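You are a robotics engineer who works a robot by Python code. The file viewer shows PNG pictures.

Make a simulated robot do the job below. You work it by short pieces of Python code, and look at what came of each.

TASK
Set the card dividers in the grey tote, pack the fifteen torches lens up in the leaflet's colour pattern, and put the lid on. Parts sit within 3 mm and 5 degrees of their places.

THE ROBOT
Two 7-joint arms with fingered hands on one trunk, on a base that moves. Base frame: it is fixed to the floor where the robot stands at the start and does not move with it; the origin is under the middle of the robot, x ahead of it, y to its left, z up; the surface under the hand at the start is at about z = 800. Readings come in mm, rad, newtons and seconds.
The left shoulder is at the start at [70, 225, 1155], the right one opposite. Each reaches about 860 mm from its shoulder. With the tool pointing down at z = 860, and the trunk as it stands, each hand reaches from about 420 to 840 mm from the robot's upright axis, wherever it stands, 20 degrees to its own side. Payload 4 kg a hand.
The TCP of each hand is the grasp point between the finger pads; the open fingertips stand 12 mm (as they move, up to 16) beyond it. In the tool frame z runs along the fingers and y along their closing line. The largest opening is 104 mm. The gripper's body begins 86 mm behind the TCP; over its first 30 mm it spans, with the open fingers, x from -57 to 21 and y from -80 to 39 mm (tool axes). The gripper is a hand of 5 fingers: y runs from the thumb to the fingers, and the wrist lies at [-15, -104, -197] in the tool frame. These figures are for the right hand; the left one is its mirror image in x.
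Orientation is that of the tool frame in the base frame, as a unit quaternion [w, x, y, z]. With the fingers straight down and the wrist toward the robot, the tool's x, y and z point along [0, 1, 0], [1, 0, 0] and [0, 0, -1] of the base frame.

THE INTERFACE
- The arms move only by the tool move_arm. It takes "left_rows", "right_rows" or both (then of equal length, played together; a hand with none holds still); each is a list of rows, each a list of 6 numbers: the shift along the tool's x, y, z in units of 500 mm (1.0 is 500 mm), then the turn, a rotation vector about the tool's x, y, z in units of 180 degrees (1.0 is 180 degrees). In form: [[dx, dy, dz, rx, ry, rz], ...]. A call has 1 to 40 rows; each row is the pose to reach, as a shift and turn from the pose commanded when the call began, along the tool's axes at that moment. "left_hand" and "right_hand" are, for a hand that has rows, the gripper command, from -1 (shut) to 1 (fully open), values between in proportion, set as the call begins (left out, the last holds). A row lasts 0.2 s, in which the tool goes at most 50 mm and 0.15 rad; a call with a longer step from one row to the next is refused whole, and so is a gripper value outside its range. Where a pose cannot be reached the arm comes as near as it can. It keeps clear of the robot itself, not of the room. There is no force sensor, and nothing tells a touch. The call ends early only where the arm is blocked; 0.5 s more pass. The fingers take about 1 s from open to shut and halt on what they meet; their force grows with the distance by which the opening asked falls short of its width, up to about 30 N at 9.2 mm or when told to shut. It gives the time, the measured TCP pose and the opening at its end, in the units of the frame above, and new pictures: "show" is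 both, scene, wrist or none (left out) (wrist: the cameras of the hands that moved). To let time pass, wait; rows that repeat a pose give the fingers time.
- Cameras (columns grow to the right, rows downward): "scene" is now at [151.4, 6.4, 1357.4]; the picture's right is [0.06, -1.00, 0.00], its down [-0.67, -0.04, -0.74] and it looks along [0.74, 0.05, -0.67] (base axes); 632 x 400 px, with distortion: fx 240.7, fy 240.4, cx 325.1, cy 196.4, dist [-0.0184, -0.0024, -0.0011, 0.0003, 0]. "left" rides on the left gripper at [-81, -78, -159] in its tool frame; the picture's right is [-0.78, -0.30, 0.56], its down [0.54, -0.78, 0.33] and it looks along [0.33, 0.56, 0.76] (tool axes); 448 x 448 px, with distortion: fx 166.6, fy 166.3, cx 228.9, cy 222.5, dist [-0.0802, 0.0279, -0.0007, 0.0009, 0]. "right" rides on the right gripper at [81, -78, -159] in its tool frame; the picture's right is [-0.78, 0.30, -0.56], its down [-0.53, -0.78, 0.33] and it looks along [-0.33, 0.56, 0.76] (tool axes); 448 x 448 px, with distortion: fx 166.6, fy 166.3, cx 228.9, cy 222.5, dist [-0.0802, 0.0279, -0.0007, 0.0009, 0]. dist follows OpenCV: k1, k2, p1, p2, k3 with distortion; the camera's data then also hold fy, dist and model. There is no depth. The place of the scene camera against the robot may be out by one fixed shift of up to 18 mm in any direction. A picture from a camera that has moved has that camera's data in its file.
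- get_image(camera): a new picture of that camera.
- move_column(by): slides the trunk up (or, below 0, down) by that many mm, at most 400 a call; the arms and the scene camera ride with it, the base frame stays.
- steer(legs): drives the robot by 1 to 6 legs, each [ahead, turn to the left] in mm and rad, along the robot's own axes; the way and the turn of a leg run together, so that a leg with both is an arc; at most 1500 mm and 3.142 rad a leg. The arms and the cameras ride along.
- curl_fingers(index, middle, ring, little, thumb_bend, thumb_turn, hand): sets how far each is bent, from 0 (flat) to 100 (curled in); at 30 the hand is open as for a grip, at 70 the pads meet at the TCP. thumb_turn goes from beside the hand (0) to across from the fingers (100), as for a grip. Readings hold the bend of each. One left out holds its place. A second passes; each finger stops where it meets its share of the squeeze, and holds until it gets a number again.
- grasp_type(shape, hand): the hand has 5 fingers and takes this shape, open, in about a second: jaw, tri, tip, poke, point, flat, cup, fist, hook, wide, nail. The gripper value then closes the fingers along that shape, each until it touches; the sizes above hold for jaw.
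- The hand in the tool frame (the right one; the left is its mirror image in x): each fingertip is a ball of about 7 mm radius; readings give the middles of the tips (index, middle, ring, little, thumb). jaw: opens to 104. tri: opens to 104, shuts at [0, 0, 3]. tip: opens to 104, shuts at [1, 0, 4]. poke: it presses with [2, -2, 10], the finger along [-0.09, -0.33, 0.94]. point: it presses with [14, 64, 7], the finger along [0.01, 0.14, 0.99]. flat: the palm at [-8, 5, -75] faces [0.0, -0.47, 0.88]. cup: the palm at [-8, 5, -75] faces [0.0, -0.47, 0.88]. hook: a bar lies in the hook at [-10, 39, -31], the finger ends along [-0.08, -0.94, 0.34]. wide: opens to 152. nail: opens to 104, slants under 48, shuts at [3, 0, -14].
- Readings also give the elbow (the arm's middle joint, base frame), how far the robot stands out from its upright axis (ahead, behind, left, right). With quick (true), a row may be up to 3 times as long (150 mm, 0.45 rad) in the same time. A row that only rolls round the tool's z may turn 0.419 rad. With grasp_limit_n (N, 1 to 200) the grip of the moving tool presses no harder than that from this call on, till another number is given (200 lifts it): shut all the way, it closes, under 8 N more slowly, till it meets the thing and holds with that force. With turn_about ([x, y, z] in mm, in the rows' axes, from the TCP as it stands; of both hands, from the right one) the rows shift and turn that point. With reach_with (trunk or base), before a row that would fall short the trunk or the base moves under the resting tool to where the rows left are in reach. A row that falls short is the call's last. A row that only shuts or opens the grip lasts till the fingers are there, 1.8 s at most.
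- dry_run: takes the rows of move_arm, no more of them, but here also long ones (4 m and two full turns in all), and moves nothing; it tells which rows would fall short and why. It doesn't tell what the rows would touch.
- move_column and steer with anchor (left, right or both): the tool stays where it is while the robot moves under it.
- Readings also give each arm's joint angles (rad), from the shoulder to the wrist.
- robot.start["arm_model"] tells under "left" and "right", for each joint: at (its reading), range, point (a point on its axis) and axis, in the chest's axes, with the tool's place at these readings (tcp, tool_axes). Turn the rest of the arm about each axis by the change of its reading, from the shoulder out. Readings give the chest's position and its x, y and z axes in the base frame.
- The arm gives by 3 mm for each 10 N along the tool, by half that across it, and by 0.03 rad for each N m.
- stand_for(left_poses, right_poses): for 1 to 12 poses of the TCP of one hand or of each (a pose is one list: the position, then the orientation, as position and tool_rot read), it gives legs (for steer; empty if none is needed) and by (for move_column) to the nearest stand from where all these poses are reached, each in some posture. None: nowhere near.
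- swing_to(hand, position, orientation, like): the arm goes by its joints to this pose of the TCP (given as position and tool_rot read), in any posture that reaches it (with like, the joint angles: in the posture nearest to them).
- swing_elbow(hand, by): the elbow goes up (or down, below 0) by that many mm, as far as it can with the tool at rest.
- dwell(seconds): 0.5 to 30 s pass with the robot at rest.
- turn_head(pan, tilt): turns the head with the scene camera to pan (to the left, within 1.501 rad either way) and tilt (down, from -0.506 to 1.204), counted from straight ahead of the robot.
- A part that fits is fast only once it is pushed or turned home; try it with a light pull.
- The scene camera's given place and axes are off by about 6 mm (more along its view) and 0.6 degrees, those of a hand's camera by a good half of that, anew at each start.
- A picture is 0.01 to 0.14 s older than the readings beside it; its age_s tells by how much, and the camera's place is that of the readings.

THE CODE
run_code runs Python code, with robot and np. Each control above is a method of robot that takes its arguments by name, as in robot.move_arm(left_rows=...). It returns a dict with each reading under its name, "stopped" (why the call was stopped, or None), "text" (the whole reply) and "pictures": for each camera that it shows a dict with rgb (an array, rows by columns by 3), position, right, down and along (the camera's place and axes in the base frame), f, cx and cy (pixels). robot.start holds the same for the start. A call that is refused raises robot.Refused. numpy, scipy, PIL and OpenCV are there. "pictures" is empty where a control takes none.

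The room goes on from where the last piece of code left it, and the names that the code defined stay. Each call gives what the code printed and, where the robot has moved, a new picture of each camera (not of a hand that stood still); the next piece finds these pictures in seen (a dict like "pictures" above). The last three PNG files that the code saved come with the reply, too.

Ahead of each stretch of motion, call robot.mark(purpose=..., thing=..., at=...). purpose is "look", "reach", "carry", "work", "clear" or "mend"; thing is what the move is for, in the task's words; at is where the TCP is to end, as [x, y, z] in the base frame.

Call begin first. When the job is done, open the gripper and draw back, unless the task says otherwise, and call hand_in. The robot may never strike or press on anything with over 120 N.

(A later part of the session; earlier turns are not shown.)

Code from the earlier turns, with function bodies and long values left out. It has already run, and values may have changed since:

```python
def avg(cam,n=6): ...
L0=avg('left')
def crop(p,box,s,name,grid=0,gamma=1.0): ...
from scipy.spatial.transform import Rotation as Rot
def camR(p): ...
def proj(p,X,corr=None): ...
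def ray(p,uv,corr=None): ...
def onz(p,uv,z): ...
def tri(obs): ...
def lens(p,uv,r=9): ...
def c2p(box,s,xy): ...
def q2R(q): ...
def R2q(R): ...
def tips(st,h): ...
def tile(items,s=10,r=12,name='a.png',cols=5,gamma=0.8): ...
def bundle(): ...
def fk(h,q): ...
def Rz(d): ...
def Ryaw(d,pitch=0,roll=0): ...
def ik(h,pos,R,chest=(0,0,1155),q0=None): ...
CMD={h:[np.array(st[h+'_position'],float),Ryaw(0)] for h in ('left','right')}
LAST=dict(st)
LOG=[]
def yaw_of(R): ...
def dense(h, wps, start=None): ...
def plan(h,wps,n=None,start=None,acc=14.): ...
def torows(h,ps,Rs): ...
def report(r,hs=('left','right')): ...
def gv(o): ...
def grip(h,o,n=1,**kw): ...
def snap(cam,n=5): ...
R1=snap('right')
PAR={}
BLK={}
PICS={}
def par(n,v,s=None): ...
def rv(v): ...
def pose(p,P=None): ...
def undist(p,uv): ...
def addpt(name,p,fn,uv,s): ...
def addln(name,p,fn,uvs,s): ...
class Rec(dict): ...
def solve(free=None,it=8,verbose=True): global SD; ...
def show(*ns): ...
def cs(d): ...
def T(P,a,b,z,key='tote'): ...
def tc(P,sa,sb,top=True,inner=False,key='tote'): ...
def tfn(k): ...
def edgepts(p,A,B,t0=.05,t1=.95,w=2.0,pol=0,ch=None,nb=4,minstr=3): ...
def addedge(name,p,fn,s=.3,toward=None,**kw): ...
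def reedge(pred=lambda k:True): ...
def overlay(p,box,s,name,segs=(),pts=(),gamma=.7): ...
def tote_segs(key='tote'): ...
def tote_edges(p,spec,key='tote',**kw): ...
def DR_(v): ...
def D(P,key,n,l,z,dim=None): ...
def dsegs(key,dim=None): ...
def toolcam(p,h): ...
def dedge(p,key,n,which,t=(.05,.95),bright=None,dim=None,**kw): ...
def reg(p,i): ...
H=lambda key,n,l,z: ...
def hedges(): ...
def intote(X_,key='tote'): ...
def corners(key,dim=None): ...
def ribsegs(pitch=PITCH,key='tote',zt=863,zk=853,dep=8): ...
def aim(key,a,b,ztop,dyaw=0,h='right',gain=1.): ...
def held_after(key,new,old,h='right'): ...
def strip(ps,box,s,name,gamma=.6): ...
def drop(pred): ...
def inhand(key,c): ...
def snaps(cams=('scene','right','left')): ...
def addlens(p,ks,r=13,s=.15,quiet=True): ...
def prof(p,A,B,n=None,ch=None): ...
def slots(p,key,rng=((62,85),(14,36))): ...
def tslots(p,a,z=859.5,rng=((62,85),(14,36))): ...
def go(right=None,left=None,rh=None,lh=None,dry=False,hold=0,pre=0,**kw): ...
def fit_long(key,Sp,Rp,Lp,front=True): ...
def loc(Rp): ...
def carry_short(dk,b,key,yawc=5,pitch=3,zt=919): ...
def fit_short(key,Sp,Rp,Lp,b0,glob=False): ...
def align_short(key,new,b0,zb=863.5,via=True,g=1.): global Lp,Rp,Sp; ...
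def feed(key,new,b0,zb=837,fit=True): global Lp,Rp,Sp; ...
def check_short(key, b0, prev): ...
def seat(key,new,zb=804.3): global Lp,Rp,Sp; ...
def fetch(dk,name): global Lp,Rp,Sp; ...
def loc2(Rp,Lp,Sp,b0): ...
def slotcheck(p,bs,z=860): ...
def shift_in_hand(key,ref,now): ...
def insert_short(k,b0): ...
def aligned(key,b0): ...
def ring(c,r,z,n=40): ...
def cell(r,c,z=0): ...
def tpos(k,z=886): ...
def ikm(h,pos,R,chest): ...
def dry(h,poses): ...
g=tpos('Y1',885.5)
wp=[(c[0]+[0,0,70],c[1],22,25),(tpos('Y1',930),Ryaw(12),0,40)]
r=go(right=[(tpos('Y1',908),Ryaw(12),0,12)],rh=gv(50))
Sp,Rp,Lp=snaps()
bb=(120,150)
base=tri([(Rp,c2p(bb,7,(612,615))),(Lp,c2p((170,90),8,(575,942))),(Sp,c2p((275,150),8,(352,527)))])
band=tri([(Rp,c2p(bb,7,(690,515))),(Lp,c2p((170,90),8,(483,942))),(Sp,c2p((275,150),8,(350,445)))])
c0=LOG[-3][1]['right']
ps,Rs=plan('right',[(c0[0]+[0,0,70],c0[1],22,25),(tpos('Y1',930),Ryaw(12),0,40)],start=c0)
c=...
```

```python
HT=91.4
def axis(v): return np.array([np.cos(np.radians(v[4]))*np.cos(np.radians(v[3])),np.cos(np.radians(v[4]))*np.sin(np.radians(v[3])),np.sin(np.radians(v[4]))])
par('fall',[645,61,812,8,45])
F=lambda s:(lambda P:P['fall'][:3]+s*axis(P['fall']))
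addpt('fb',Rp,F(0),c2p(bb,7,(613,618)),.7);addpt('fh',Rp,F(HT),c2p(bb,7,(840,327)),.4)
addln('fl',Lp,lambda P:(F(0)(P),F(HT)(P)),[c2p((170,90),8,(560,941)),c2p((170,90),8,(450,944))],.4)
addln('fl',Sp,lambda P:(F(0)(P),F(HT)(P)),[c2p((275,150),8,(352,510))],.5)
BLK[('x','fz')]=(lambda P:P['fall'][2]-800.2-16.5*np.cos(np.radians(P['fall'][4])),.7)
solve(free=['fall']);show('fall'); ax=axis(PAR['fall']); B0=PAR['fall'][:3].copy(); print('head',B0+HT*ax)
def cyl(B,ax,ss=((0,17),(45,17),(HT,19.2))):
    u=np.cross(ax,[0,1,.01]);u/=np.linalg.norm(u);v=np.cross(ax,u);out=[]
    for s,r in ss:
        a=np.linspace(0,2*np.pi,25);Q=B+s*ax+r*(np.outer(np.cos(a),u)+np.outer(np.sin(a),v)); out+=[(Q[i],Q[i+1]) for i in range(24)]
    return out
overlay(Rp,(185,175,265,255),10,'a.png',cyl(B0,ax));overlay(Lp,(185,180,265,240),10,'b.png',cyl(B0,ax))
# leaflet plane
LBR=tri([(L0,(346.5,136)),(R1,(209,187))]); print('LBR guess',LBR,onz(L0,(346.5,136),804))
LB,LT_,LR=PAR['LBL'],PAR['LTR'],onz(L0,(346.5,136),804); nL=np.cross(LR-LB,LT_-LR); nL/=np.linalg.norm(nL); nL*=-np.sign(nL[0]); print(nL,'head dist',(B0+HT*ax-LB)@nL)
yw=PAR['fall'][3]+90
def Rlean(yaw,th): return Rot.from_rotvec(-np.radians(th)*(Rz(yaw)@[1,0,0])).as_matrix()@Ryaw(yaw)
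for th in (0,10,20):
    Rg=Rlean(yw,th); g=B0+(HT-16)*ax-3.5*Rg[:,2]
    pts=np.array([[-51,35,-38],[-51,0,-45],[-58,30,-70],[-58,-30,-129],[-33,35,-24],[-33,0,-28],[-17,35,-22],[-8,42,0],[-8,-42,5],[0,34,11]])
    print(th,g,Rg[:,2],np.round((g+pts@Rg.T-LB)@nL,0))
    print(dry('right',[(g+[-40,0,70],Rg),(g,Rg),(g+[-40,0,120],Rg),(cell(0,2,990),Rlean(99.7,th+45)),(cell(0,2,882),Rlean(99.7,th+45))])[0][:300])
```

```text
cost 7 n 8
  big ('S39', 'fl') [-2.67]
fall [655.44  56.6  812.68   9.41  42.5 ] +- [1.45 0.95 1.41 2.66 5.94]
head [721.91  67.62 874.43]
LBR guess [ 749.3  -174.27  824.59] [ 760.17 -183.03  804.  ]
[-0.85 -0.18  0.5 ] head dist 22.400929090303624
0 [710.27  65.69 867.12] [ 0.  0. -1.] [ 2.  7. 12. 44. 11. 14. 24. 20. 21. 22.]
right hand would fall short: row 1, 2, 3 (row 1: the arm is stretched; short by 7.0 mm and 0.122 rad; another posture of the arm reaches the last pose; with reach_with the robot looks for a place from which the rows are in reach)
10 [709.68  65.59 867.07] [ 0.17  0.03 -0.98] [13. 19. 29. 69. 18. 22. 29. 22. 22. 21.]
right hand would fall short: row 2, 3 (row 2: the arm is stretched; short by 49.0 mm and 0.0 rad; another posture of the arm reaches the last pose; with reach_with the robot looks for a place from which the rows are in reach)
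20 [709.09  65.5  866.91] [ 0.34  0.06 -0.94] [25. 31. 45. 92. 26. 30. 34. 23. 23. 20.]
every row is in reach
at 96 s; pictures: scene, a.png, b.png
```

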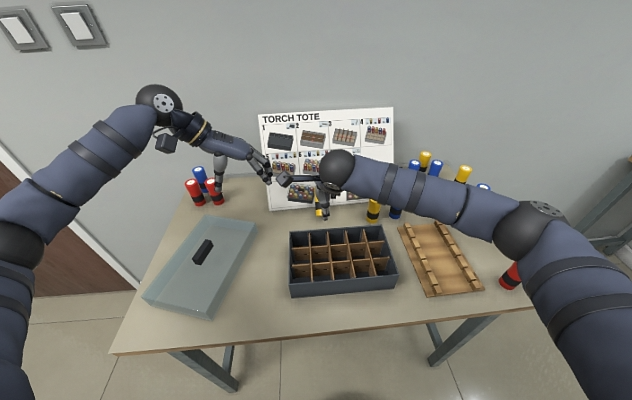

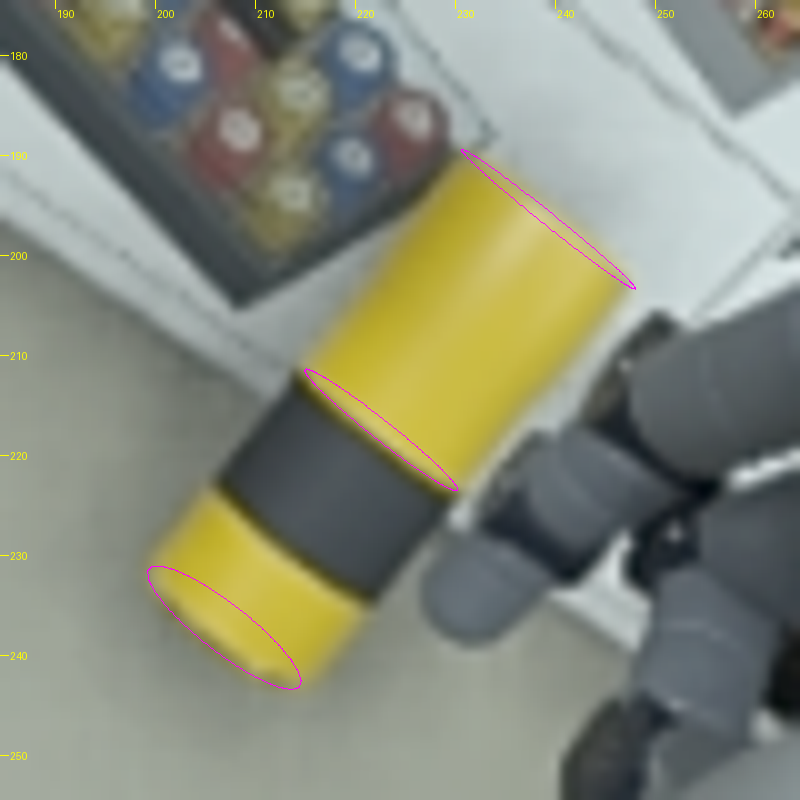

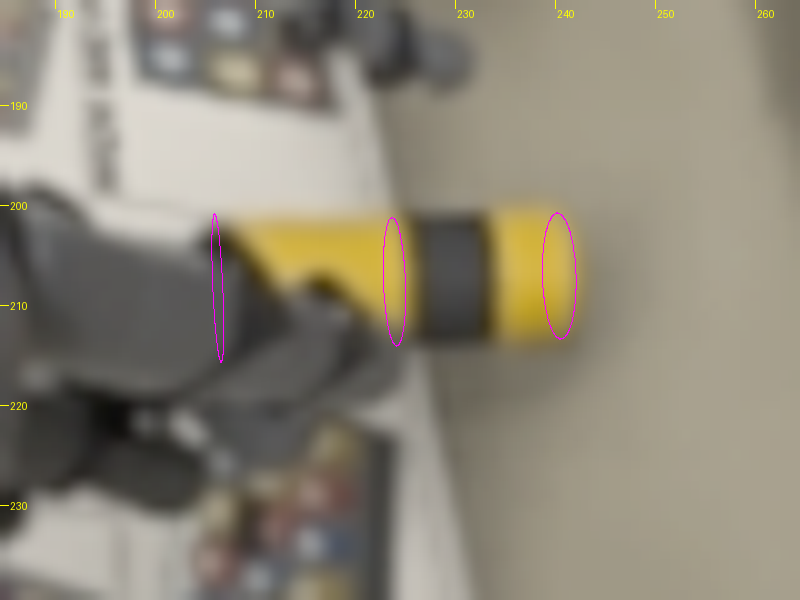

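```python
import inspect
Sp,Rp,Lp=snaps()
from PIL import Image
def save(p,name,sc=2):
    im=Image.fromarray(np.clip(p['rgb'],0,255).astype(np.uint8)); im=im.resize((im.width*sc,im.height*sc),Image.BICUBIC); im.save(name)
save(Sp,'s.png');save(Rp,'r.png');save(Lp,'l.png')
print(Sp.keys())
```

```text
dict_keys(['position', 'right', 'down', 'along', 'f', 'cx', 'cy', 'fy', 'dist', 'model', 'age_s', 'rgb', 'cam', 'st', 'id', 'R'])
at 96 s; pictures: s.png, r.png, l.png
```

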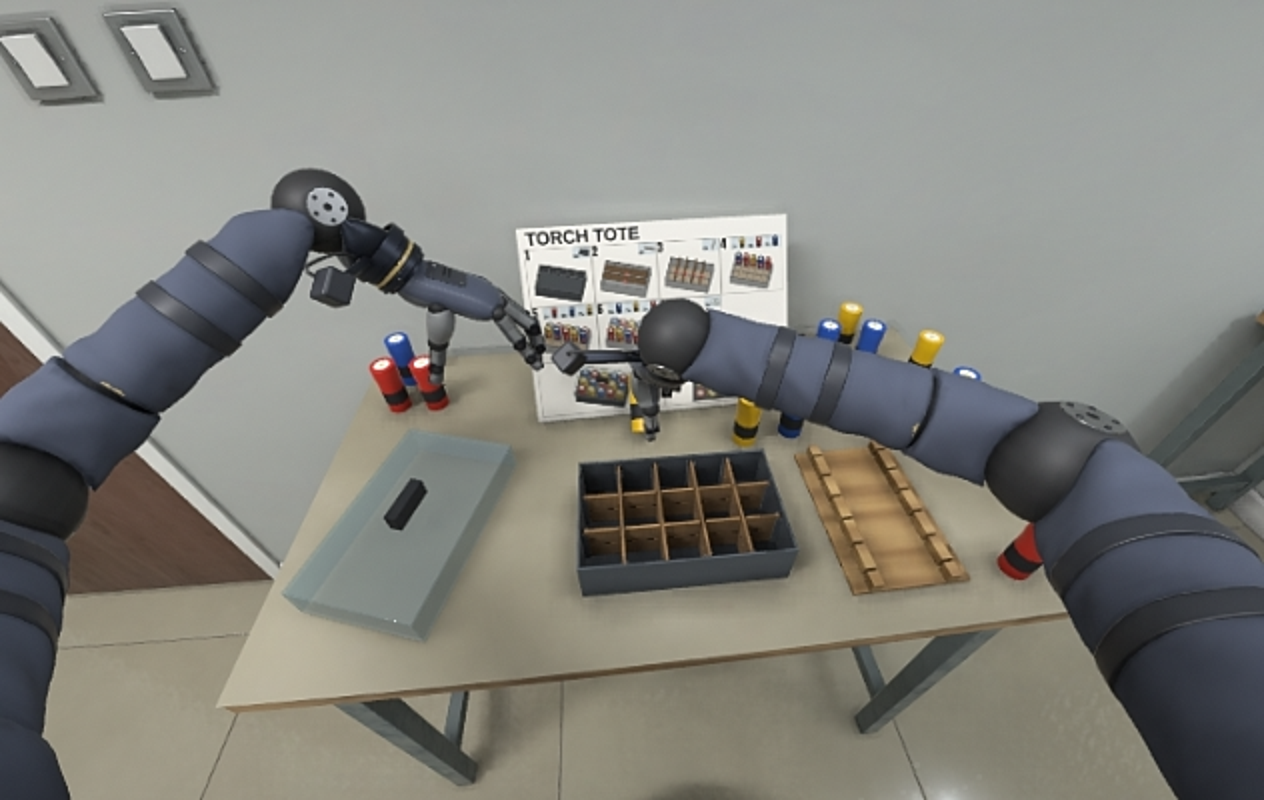

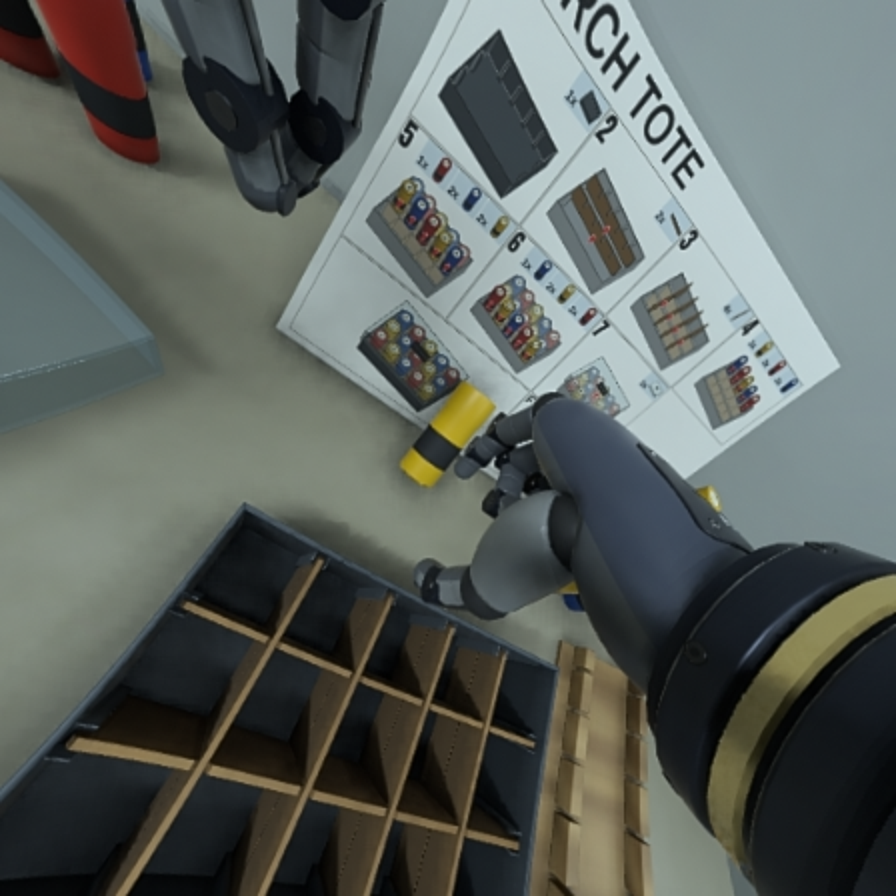

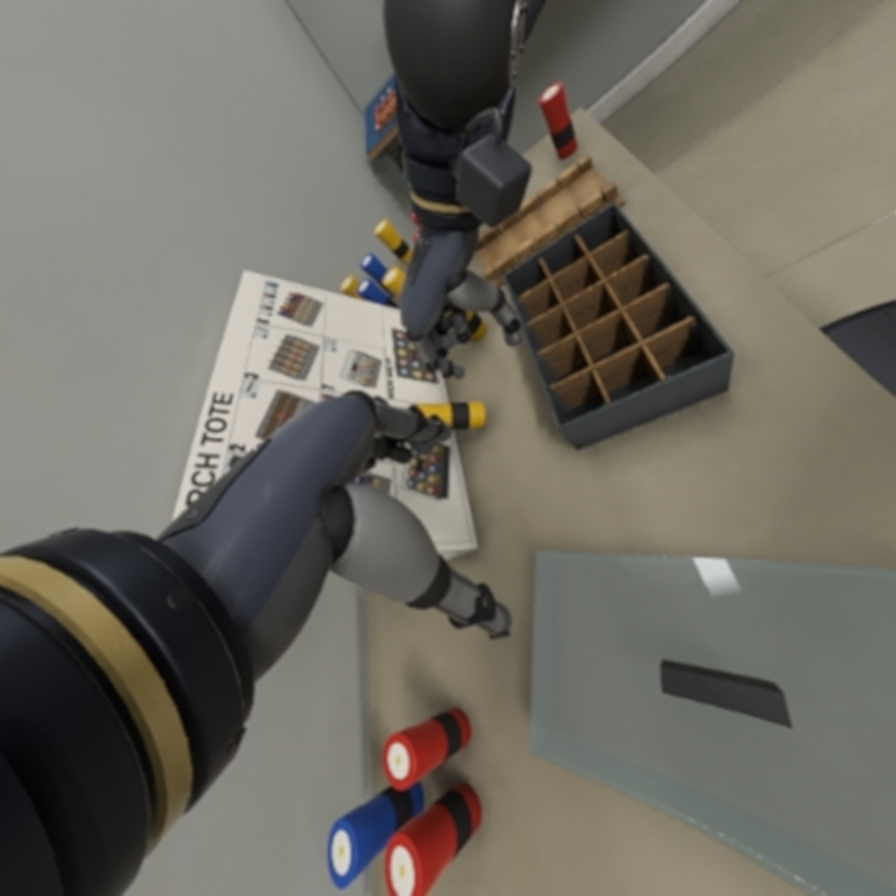

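```python
f=PAR['fall']; B0=f[:3].copy(); hd,el=np.radians(f[3:]); ax=np.array([np.cos(el)*np.cos(hd),np.cos(el)*np.sin(hd),np.sin(el)])
g=B0+ax*(HT-15); print(g,HT)
Rg=Rlean(99.4,20)
pre=g-Rg[:,2]*70; print(pre)
r=go(right=[(np.array([625,52,945.]),Rlean(50,8),25,25),(pre,Rg,0,25)],left=[(tpos('R5',1000)+[-40,-50,0],Ryaw(-10),40,35),(tpos('R5',950),Ryaw(15),0,25)],dry=True)
print(dry('left',[(tpos('R5',950),Ryaw(15)),(tpos('R5',885),Ryaw(15)),(tpos('R5',995),Ryaw(15)),(cell(0,1,995),Ryaw(9.7)),(cell(0,1,889),Ryaw(9.7))]))
print(LAST.keys())
```

```text
[711.    65.81 864.3 ] 91.4
[687.38  61.9  930.08]
23 rows every row is in reach
['left hand would fall short: row 4, 5 (row 4: the arm would meet the other arm; short by 35.0 mm and 0.0 rad; another posture of the arm reaches the last pose; with reach_with the robot looks for a place from which the rows are in reach)', 'left fingertips at the last pose, as now bent (base frame): [[587.0, 57.0, 886.0], [585.0, 74.0, 885.0], [583.0, 90.0, 889.0], [577.0, 105.0, 908.0], [470.0, 43.0, 887.0]]']
dict_keys(['stopped', 'text', 't', 'left_position', 'left_tool_rot', 'left_opening', 'left_shape', 'left_bend', 'left_fingertips', 'left_joint angles', 'left_elbow', 'right_position', 'right_tool_rot', 'right_opening', 'right_shape', 'right_bend', 'right_fingertips', 'right_joint angles', 'right_elbow', 'trunk travel left (down, up)', 'robot x, y, heading', 'stands out', 'chest position', 'chest axes', 'head pan, tilt', 'pictures', 'arm_model', "left joints allow a turn about the tool's z of", "right joints allow a turn about the tool's z of"])
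at 96 s; pictures: scene
```

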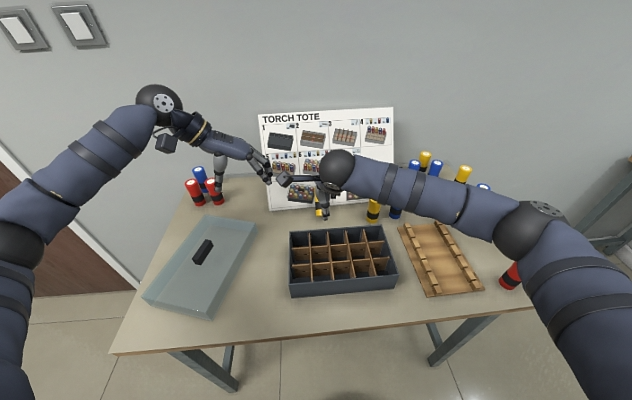

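```python
robot.mark(purpose='reach',thing='red torch',at=[float(x) for x in tpos('R5',950)])
r=robot.grasp_type(shape='tip',hand='left'); report(r,['left'])
robot.mark(purpose='mend',thing='leaning yellow torch',at=[float(x) for x in pre])
r=go(right=[(np.array([625,52,945.]),Rlean(50,8),25,25),(pre,Rg,0,25)],left=[(tpos('R5',1000)+[-40,-50,0],Ryaw(-10),40,35),(tpos('R5',950),Ryaw(15),0,25)],rh=gv(64),lh=gv(54))
Sp,Rp,Lp=snaps()
print(r['right_fingertips'],r['left_fingertips'])
def boxat(p,X,h): 
    u=proj(p,X); return (int(u[0]-h),int(u[1]-h),int(u[0]+h),int(u[1]+h))
a=overlay(Rp,boxat(Rp,B0+ax*50,50),8,'a.png',cyl(B0,ax))
b=overlay(Sp,boxat(Sp,B0+ax*50,35),10,'b.png',cyl(B0,ax))
c=overlay(Lp,boxat(Lp,tpos('R5'),70),6,'c.png',sum([ring(PAR['t'+k],19.2,891.6) for k in ('R4','R5','B5')],[]))
```

```text
left t 97.4 pos [570.4, 236.6, 998.1] yaw -69.85 err [ 0.4  1.6 -1.9] [-0.45 -0.08  0.15] open 97.6
23 rows
right t 102.6 pos [687.6, 63.1, 930.5] yaw 99.25 err [0.22 1.2  0.42] [ 0.25 -0.21 -0.15] open 66.3
left t 102.6 pos [704.6, 413.2, 949.2] yaw 14.70 err [-0.36  0.65 -0.8 ] [-0.09  0.07 -0.3 ] open 53.6
[[-0.1, 38.2, 3.7], [-9.3, -3.6, -46.5], [-24.8, -7.1, -55.2], [-37.2, -7.7, -61.4], [0.0, -39.7, 3.4]] [[-0.1, 33.7, 3.6], [8.8, -4.0, -46.4], [24.9, -7.0, -55.2], [35.8, -8.2, -60.5], [0.3, -35.2, 3.3]]
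at 103 s; pictures: scene, right, left, a.png, b.png, c.png
```

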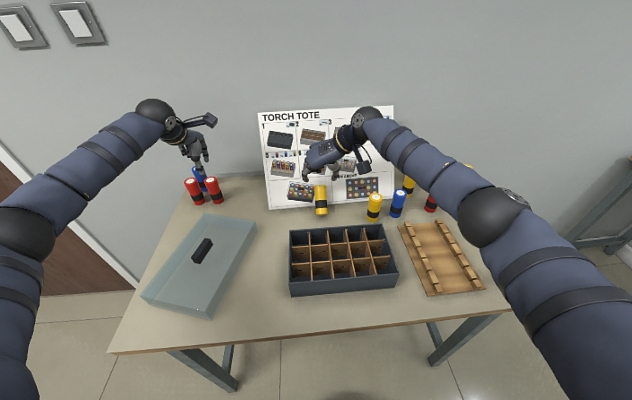

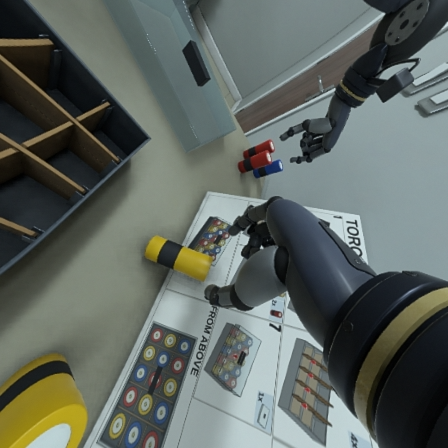

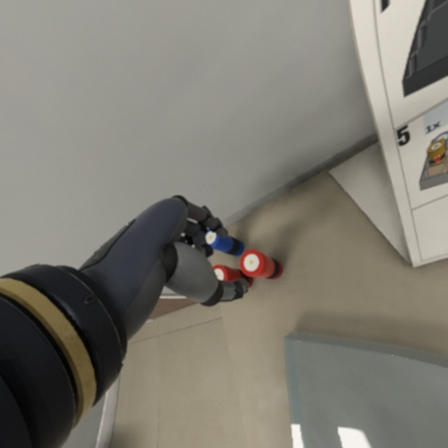

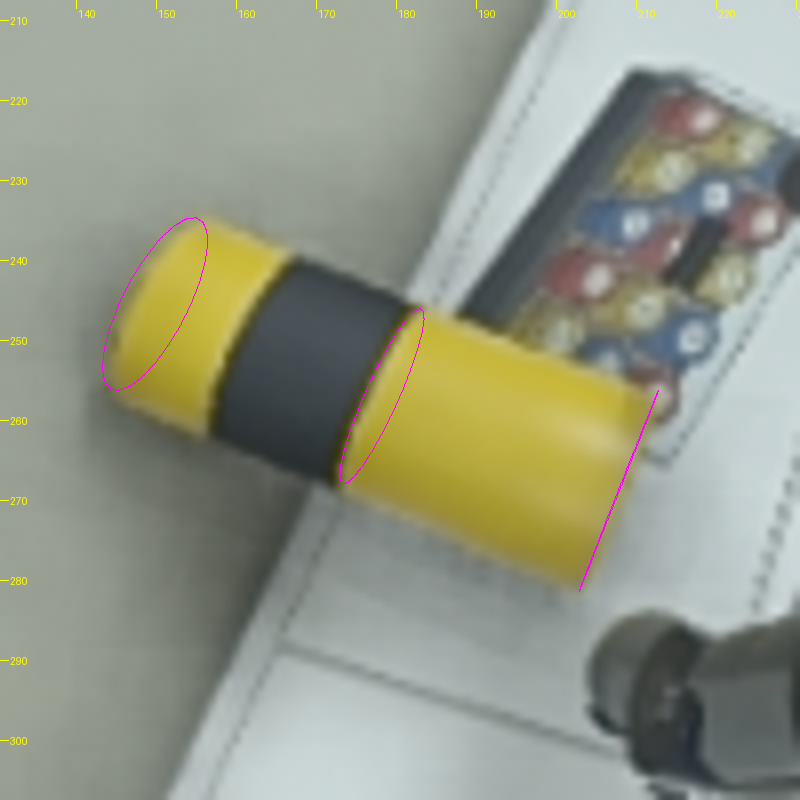

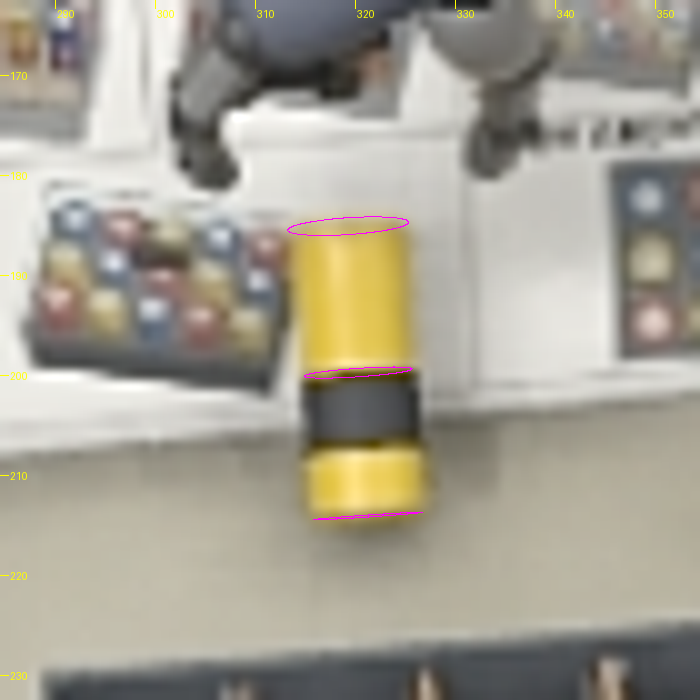

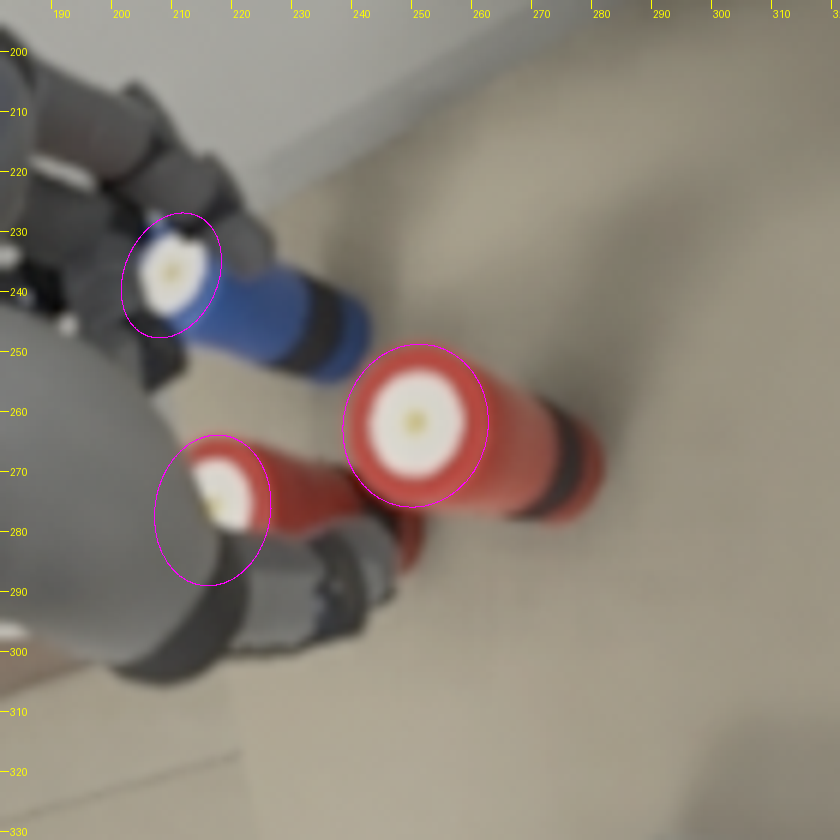

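```python
gt=g+[0,-.4,0]-Rg[:,2]*3.3
robot.mark(purpose='mend',thing='leaning yellow torch',at=[float(x) for x in gt])
r=go(right=[(gt,Rg,0,16)],rh=gv(56))
Rp=snaps(('right',))[0]
overlay(Rp,boxat(Rp,B0+ax*50,65),7,'a.png',cyl(B0,ax),[gt+Rg@np.array(t) for t in np.array(r['right_fingertips'])[[0,4]]]);print(r['right_fingertips'])
```

```text
5 rows
right t 104.1 pos [709.5, 66.0, 868.8] yaw 99.33 err [-0.39  0.77  1.4 ] [ 0.1   0.03 -0.07] open 56.8
[[0.2, 35.5, 3.8], [-9.3, -3.6, -46.5], [-24.7, -7.8, -56.6], [-37.2, -7.7, -61.4], [-0.3, -36.9, 2.7]]
at 104 s; pictures: scene, right, a.png
```

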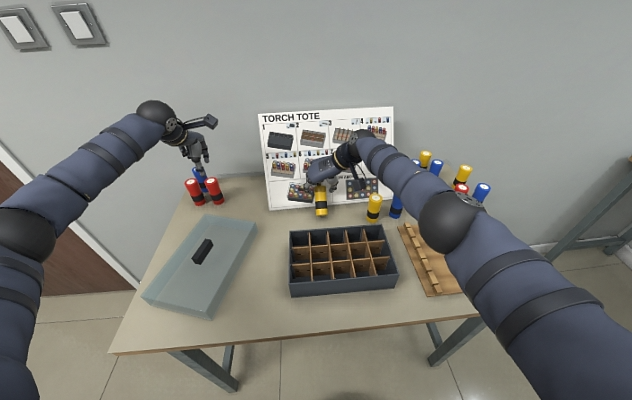

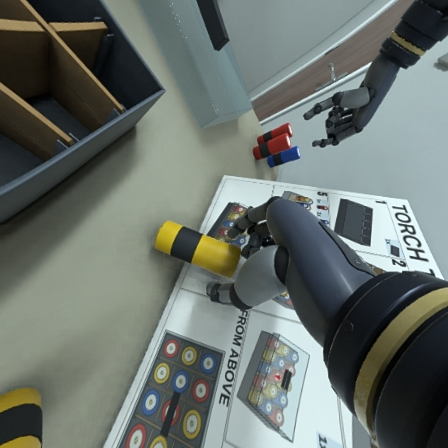

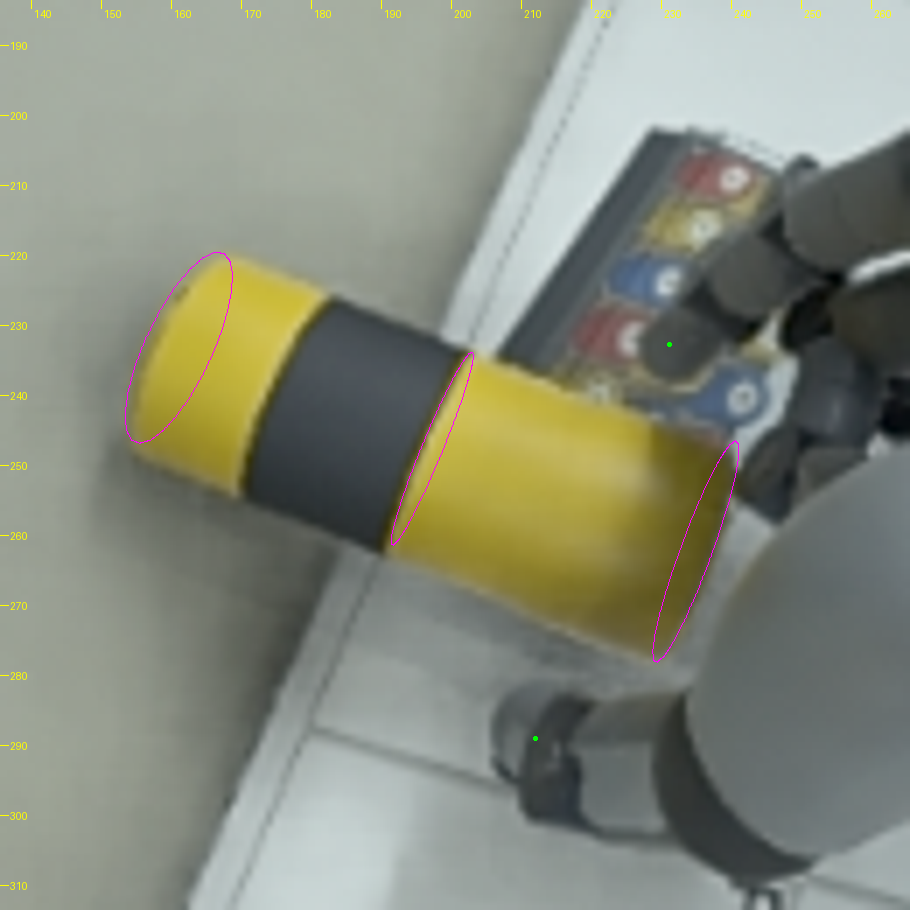

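```python
r=grip('right',0,grasp_limit_n=7)
Rp=snaps(('right',))[0]
overlay(Rp,boxat(Rp,B0+ax*50,65),7,'a.png',cyl(B0,ax),[gt+Rg@np.array(t) for t in np.array(r['right_fingertips'])[[0,4]]]);
```

```text
right t 105.8 pos [710.4, 66.1, 866.6] yaw 99.22 err [ 0.51  0.87 -0.8 ] [ 0.12  0.03 -0.18] open 32.3
[59.0, 96.0, 98.0, 100.0, 56.0, 100.0] [[-0.1, 20.6, 4.2], [-9.6, -2.8, -52.2], [-24.7, -7.7, -60.1], [-35.8, -8.7, -66.1], [0.0, -25.4, 2.4]]
at 106 s; pictures: scene, right, a.png
```

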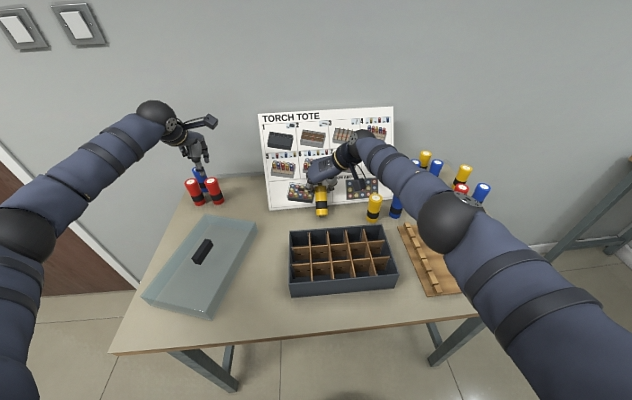

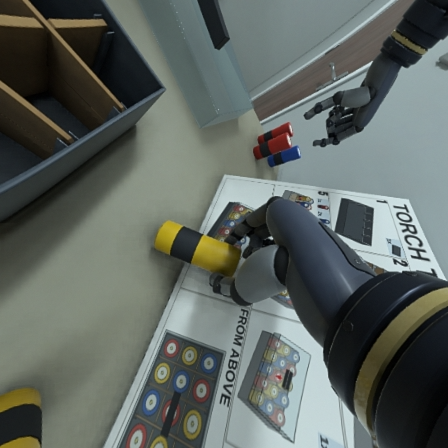

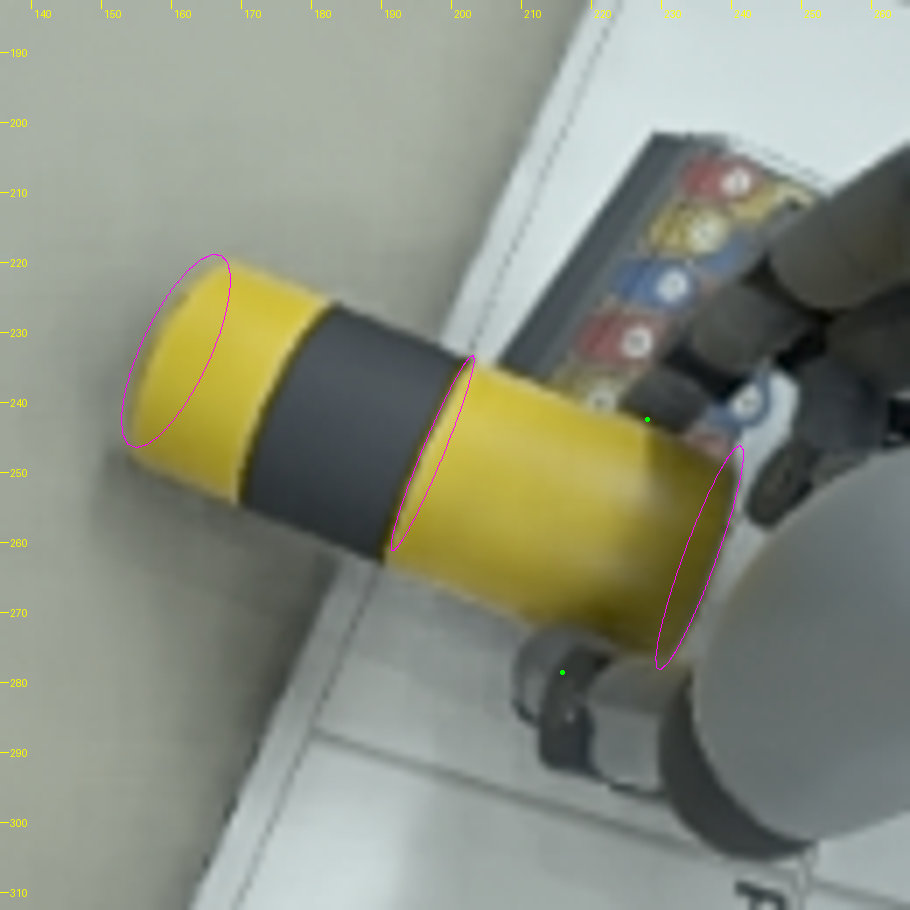

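```python
p1=gt+[-70,-12,110]
robot.mark(purpose='mend',thing='leaning yellow torch',at=[float(x) for x in p1])
r=go(right=[(gt+[-22,-3.6,20],Rg,12,10),(gt+[-42,-7,55],Rg,15,16),(p1,Rg,0,20)])
Sp,Rp,Lp=snaps()
d=p1-gt
print(r['right_fingertips'])
overlay(Rp,boxat(Rp,B0+d+ax*50,65),7,'a.png',cyl(B0+d,ax));overlay(Sp,boxat(Sp,B0+d+ax*50,35),10,'b.png',cyl(B0+d,ax));overlay(Lp,boxat(Lp,B0+d+ax*50,40),10,'c.png',cyl(B0+d,ax));
```

```text
10 rows
right t 108.2 pos [638.5, 54.0, 976.4] yaw 99.22 err [-1.39  0.77 -1.  ] [ 0.12  0.03 -0.18] open 31.5
[[0.3, 22.2, 3.8], [-8.9, -3.0, -59.4], [-25.1, -4.7, -65.4], [-36.5, -6.0, -70.1], [0.0, -25.4, 2.4]]
at 108 s; pictures: scene, right, a.png, b.png, c.png
```

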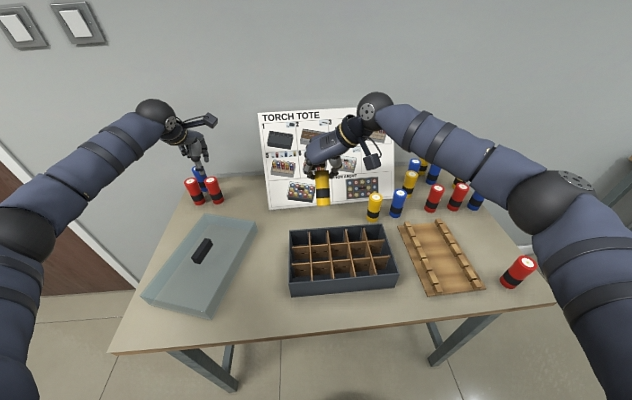

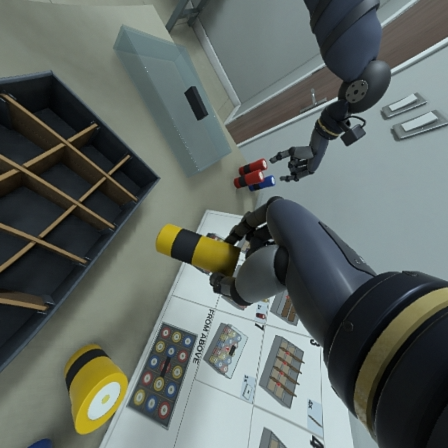

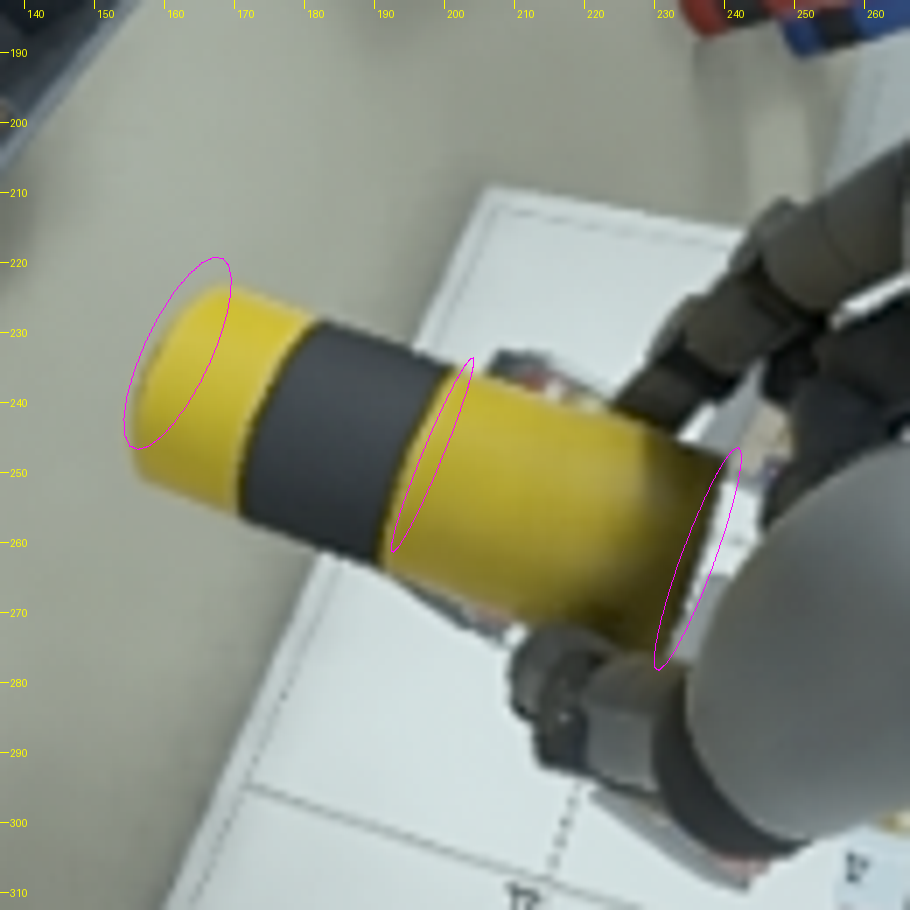

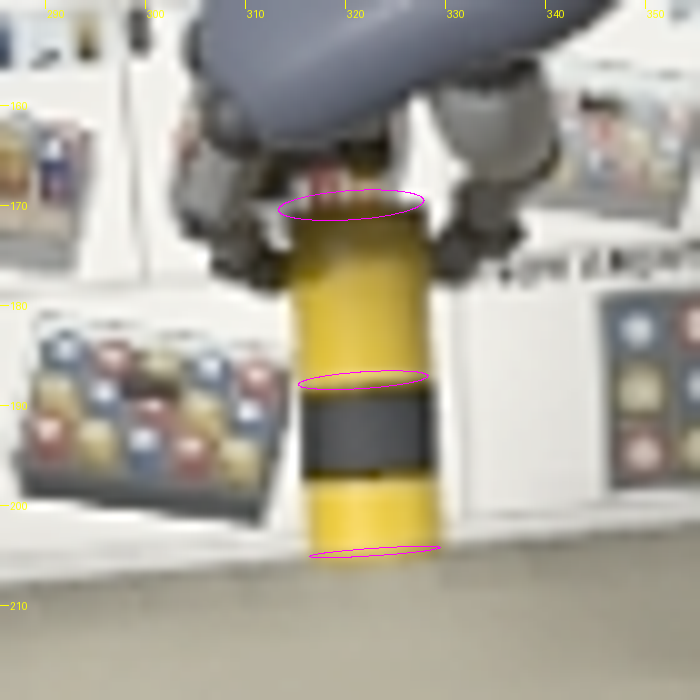

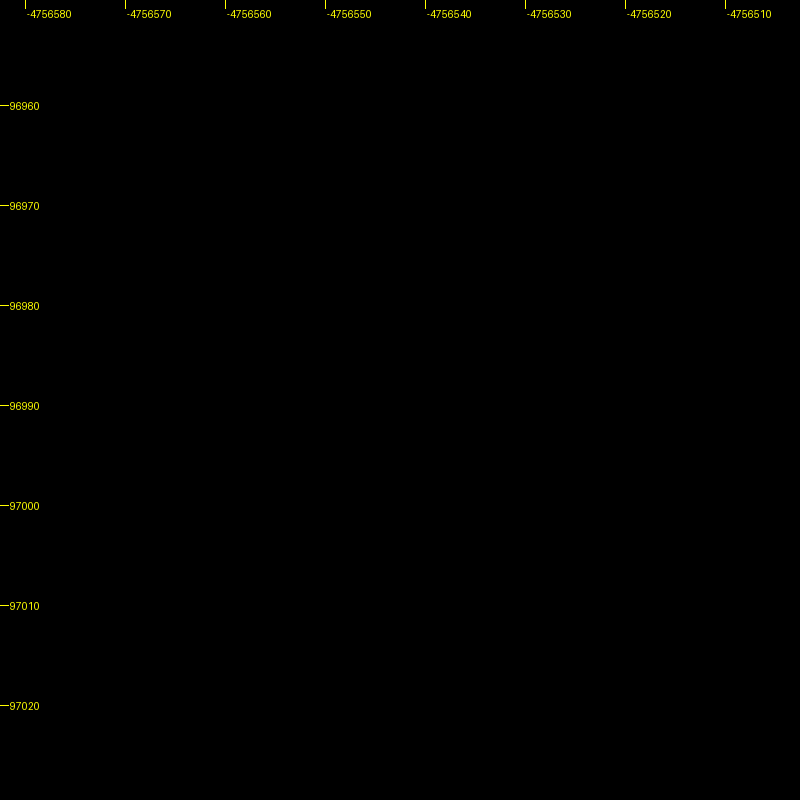

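```python
from scipy.ndimage import map_coordinates, gaussian_filter1d
par('tsh',[16.5,17,17,18.5,20,43,13],[2,2,2,2,4,4,2])  # r base, r band, r above band, r top, s1, s2, lens r
def taxis(q): return rv(np.radians([q[3],q[4],0]))@np.array([0,0,1.]) if False else Rot.from_rotvec(np.radians([q[3],q[4],0])).apply([0,0,1.])
def tcurves(p,P,fn):
    Hc,a=fn(P); B=Hc-a*HT; r0,r1,r2,r3,s1,s2,rl=P['tsh']; t,R=pose(p,P)
    v=t-B; e1=v-a*(v@a); D=np.linalg.norm(e1); e1/=D; e2=np.cross(a,e1); out={}
    def sil(ss,rr,sg):
        k=(rr/D)[:,None]; return B+ss[:,None]*a+rr[:,None]*(k*e1+sg*np.sqrt(1-k*k)*e2)
    def arc(s,r,ph): return B+s*a+r*(np.cos(ph)[:,None]*e1+np.sin(ph)[:,None]*e2)
    u=np.linspace(0,1,5)
    for sg in (1,-1):
        out['lo%d'%sg]=sil(4+u*(s1-8),r0+0*u,sg); out['bd%d'%sg]=sil(s1+4+u*(s2-s1-8),r1+0*u,sg)
        w=np.linspace(.1,.9,9); out['up%d'%sg]=sil(s2+w*(HT-s2),r2+w*(r3-r2),sg)
    ph=np.radians(np.linspace(-62,62,9))
    out['a1']=arc(s1,r1,ph); out['a2']=arc(s2,r1,ph); out['a0']=arc(0,r0,ph)
    if (t-Hc)@a>.15*np.linalg.norm(t-Hc):
        out['top']=arc(HT,r3,np.radians(np.linspace(110,250,9))); out['lens']=arc(HT,rl,np.radians(np.linspace(0,340,18)))
    else: out['top']=arc(HT,r3,ph)
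    return out
TM={}
def addtorch(p,name,fn,use=None,w=2.5,s=.35,minstr=6,skip=()):
    img=p['rgb'].astype(float); C=tcurves(p,PAR,fn); pts=[]
    for k in [k for k in BLK if k[0]==p['id'] and k[1].startswith(name+':')]: BLK.pop(k)
    sel={}
    for k,X in C.items():
        if (use and not any(k.startswith(u) for u in use)) or k in skip: continue
        U=proj(p,X); tg=np.gradient(U,axis=0); tg/=np.linalg.norm(tg,axis=1)[:,None]+1e-9; N=np.stack([-tg[:,1],tg[:,0]],1)
        o=np.arange(-w-1,w+1.01,.1); I=[];M=[]
        for i in range(len(U)):
            Q=U[i]+o[:,None]*N[i]
            if Q.min()<1 or Q[:,0].max()>img.shape[1]-2 or Q[:,1].max()>img.shape[0]-2: continue
            pr=np.stack([map_coordinates(img[...,c],[Q[:,1],Q[:,0]],order=1) for c in range(3)],1)
            gr=np.linalg.norm(gaussian_filter1d(pr,5,axis=0,order=1),axis=1)*10
            j=10+np.argmax(gr[10:-10])
            if gr[j]<minstr or j in(10,len(o)-11): continue
            I.append(i);M.append(Q[j])
        if I: sel[k]=(np.array(I),np.array(M),N[I]); pts+=M
    if sel:
        def f(P):
            C=tcurves(p,P,fn); return np.concatenate([((proj(p,C[k][I],P)-M)*N).sum(1) if k in C else np.zeros(len(I)) for k,(I,M,N) in sel.items()])
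        BLK[(p['id'],name+':')]=(f,s)
    TM[(p['id'],name)]=pts; return pts
def tsegs(p,fn):
    return [(X[i],X[i+1]) for X in tcurves(p,PAR,fn).values() for i in range(len(X)-1)]
def upright(k): return lambda P:(np.array([*P['t'+k],P['zT'][0]]),np.array([0,0,1.]))
def freefn(n): return lambda P:(P[n][:3],taxis(P[n]))
overlay(Rp,boxat(Rp,tpos('Y2',850),55),8,'a.png',tsegs(Rp,upright('Y2')),addtorch(Rp,'Y2',upright('Y2')));
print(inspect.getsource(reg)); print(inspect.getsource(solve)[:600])
```

```text
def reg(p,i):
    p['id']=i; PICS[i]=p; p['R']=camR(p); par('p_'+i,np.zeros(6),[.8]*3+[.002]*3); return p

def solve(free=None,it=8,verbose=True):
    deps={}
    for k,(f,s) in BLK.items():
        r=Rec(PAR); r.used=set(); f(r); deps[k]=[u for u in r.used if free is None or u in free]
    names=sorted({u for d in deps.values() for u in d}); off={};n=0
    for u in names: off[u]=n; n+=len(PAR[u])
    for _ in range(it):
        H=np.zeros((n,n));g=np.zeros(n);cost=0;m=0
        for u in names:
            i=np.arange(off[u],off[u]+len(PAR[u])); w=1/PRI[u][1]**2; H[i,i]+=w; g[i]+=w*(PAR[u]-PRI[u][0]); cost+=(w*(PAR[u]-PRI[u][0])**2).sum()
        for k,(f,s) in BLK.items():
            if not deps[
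at 108 s; pictures: a.png
```

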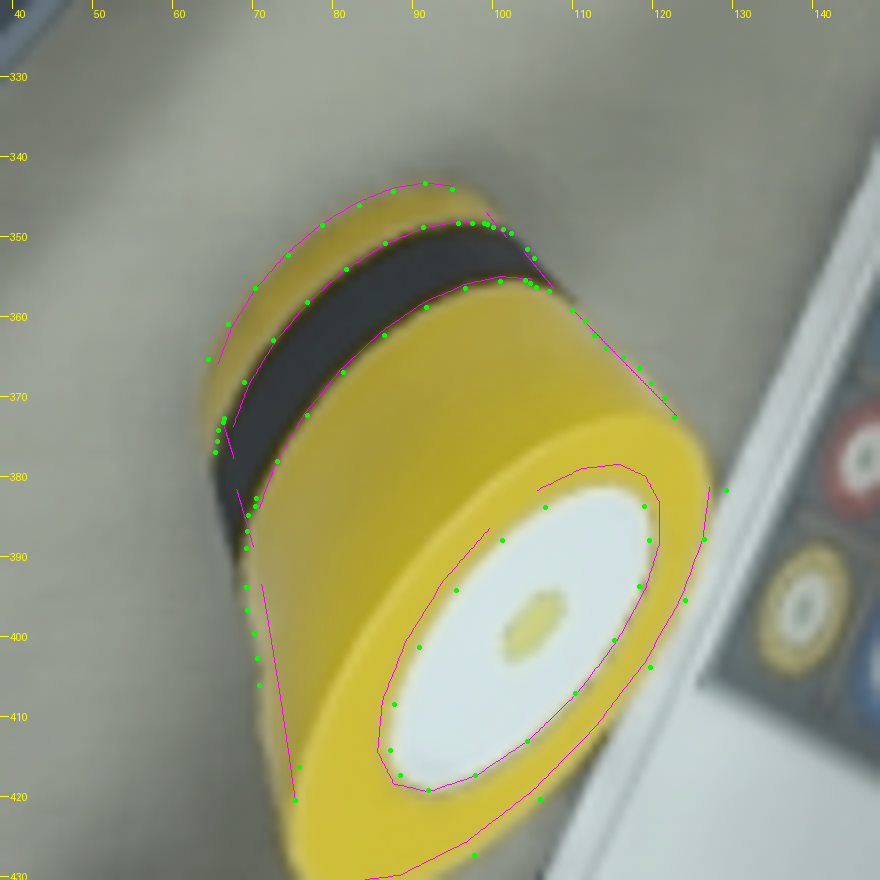

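```python
ids=list(PICS)[-8:]; print(ids)
# leaning torch in pre-grasp pictures, held torch now
def q_from(Hc,a):
    rvx=Rot.align_vectors([a],[[0,0,1.]])[0].as_rotvec(); return [*Hc,*np.degrees(rvx[:2])]
par('lean',q_from(B0+ax*HT,ax)); par('ih',q_from(B0+d+ax*HT,ax))
PAR['tsh'][:]=[18,18,18,18.5,20,43,12]
A_,S_=PICS['R41'],PICS['S41']
for it in range(4):
    addtorch(Rp,'Y2',upright('Y2'),skip=('lo1','lo-1','bd1','bd-1'))
    for p in (A_,S_,PICS['R42']): addtorch(p,'lean',freefn('lean'),w=2.5 if p['cam']!='scene' else 1.2,skip=('top',) if p['id']=='R42' else ())
    for p in (Rp,Sp): addtorch(p,'ih',freefn('ih'),w=(4 if it==0 else 2) if p['cam']!='scene' else 1.2,skip=('top',) if p['cam']=='scene' else ())
    tote_edges(Rp,'Bt Lt',t0=.1,t1=.9,nb=8); tote_edges(A_,'Bt Lt',t0=.1,t1=.6,nb=8)
    addlens(Sp,['Y2','B1','R1','R2','R3','R5','R4'],r=7); addlens(S_,['Y2','B1','R3','R5','R4'],r=7)
    solve(free=['tsh','lean','ih','p_'+Rp['id'],'p_'+Sp['id'],'p_R41','p_S41','p_R42'],verbose=False)
print(PAR['tsh'],SD['tsh']); 
for n in('lean','ih'): print(n,PAR[n],SD[n],taxis(PAR[n]),np.degrees(np.arccos(taxis(PAR[n])[2])))
overlay(Rp,boxat(Rp,B0+d+ax*50,65),7,'a.png',tsegs(Rp,freefn('ih')),TM[(Rp['id'],'ih')]);overlay(Sp,boxat(Sp,B0+d+ax*50,35),10,'b.png',tsegs(Sp,freefn('ih')),TM[(Sp['id'],'ih')]);
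overlay(Rp,boxat(Rp,tpos('Y2',850),55),8,'c.png',tsegs(Rp,upright('Y2')),TM[(Rp['id'],'Y2')]);
```

```text
['S41', 'R41', 'L41', 'R42', 'R43', 'S44', 'R44', 'L44']
[17.79 18.11 17.91 18.7  19.04 44.12 11.73] [0.08 0.07 0.09 0.08 0.12 0.12 0.07]
lean [723.6   67.77 873.52  -7.93  46.6 ] [0.46 0.34 0.69 0.28 0.48] [0.72 0.12 0.68] 47.27129875650476
ih [652.98  54.87 983.25  -6.59  41.15] [0.45 0.33 0.56 0.29 0.46] [0.66 0.11 0.75] 41.67568199108182
at 108 s; pictures: a.png, b.png, c.png
```

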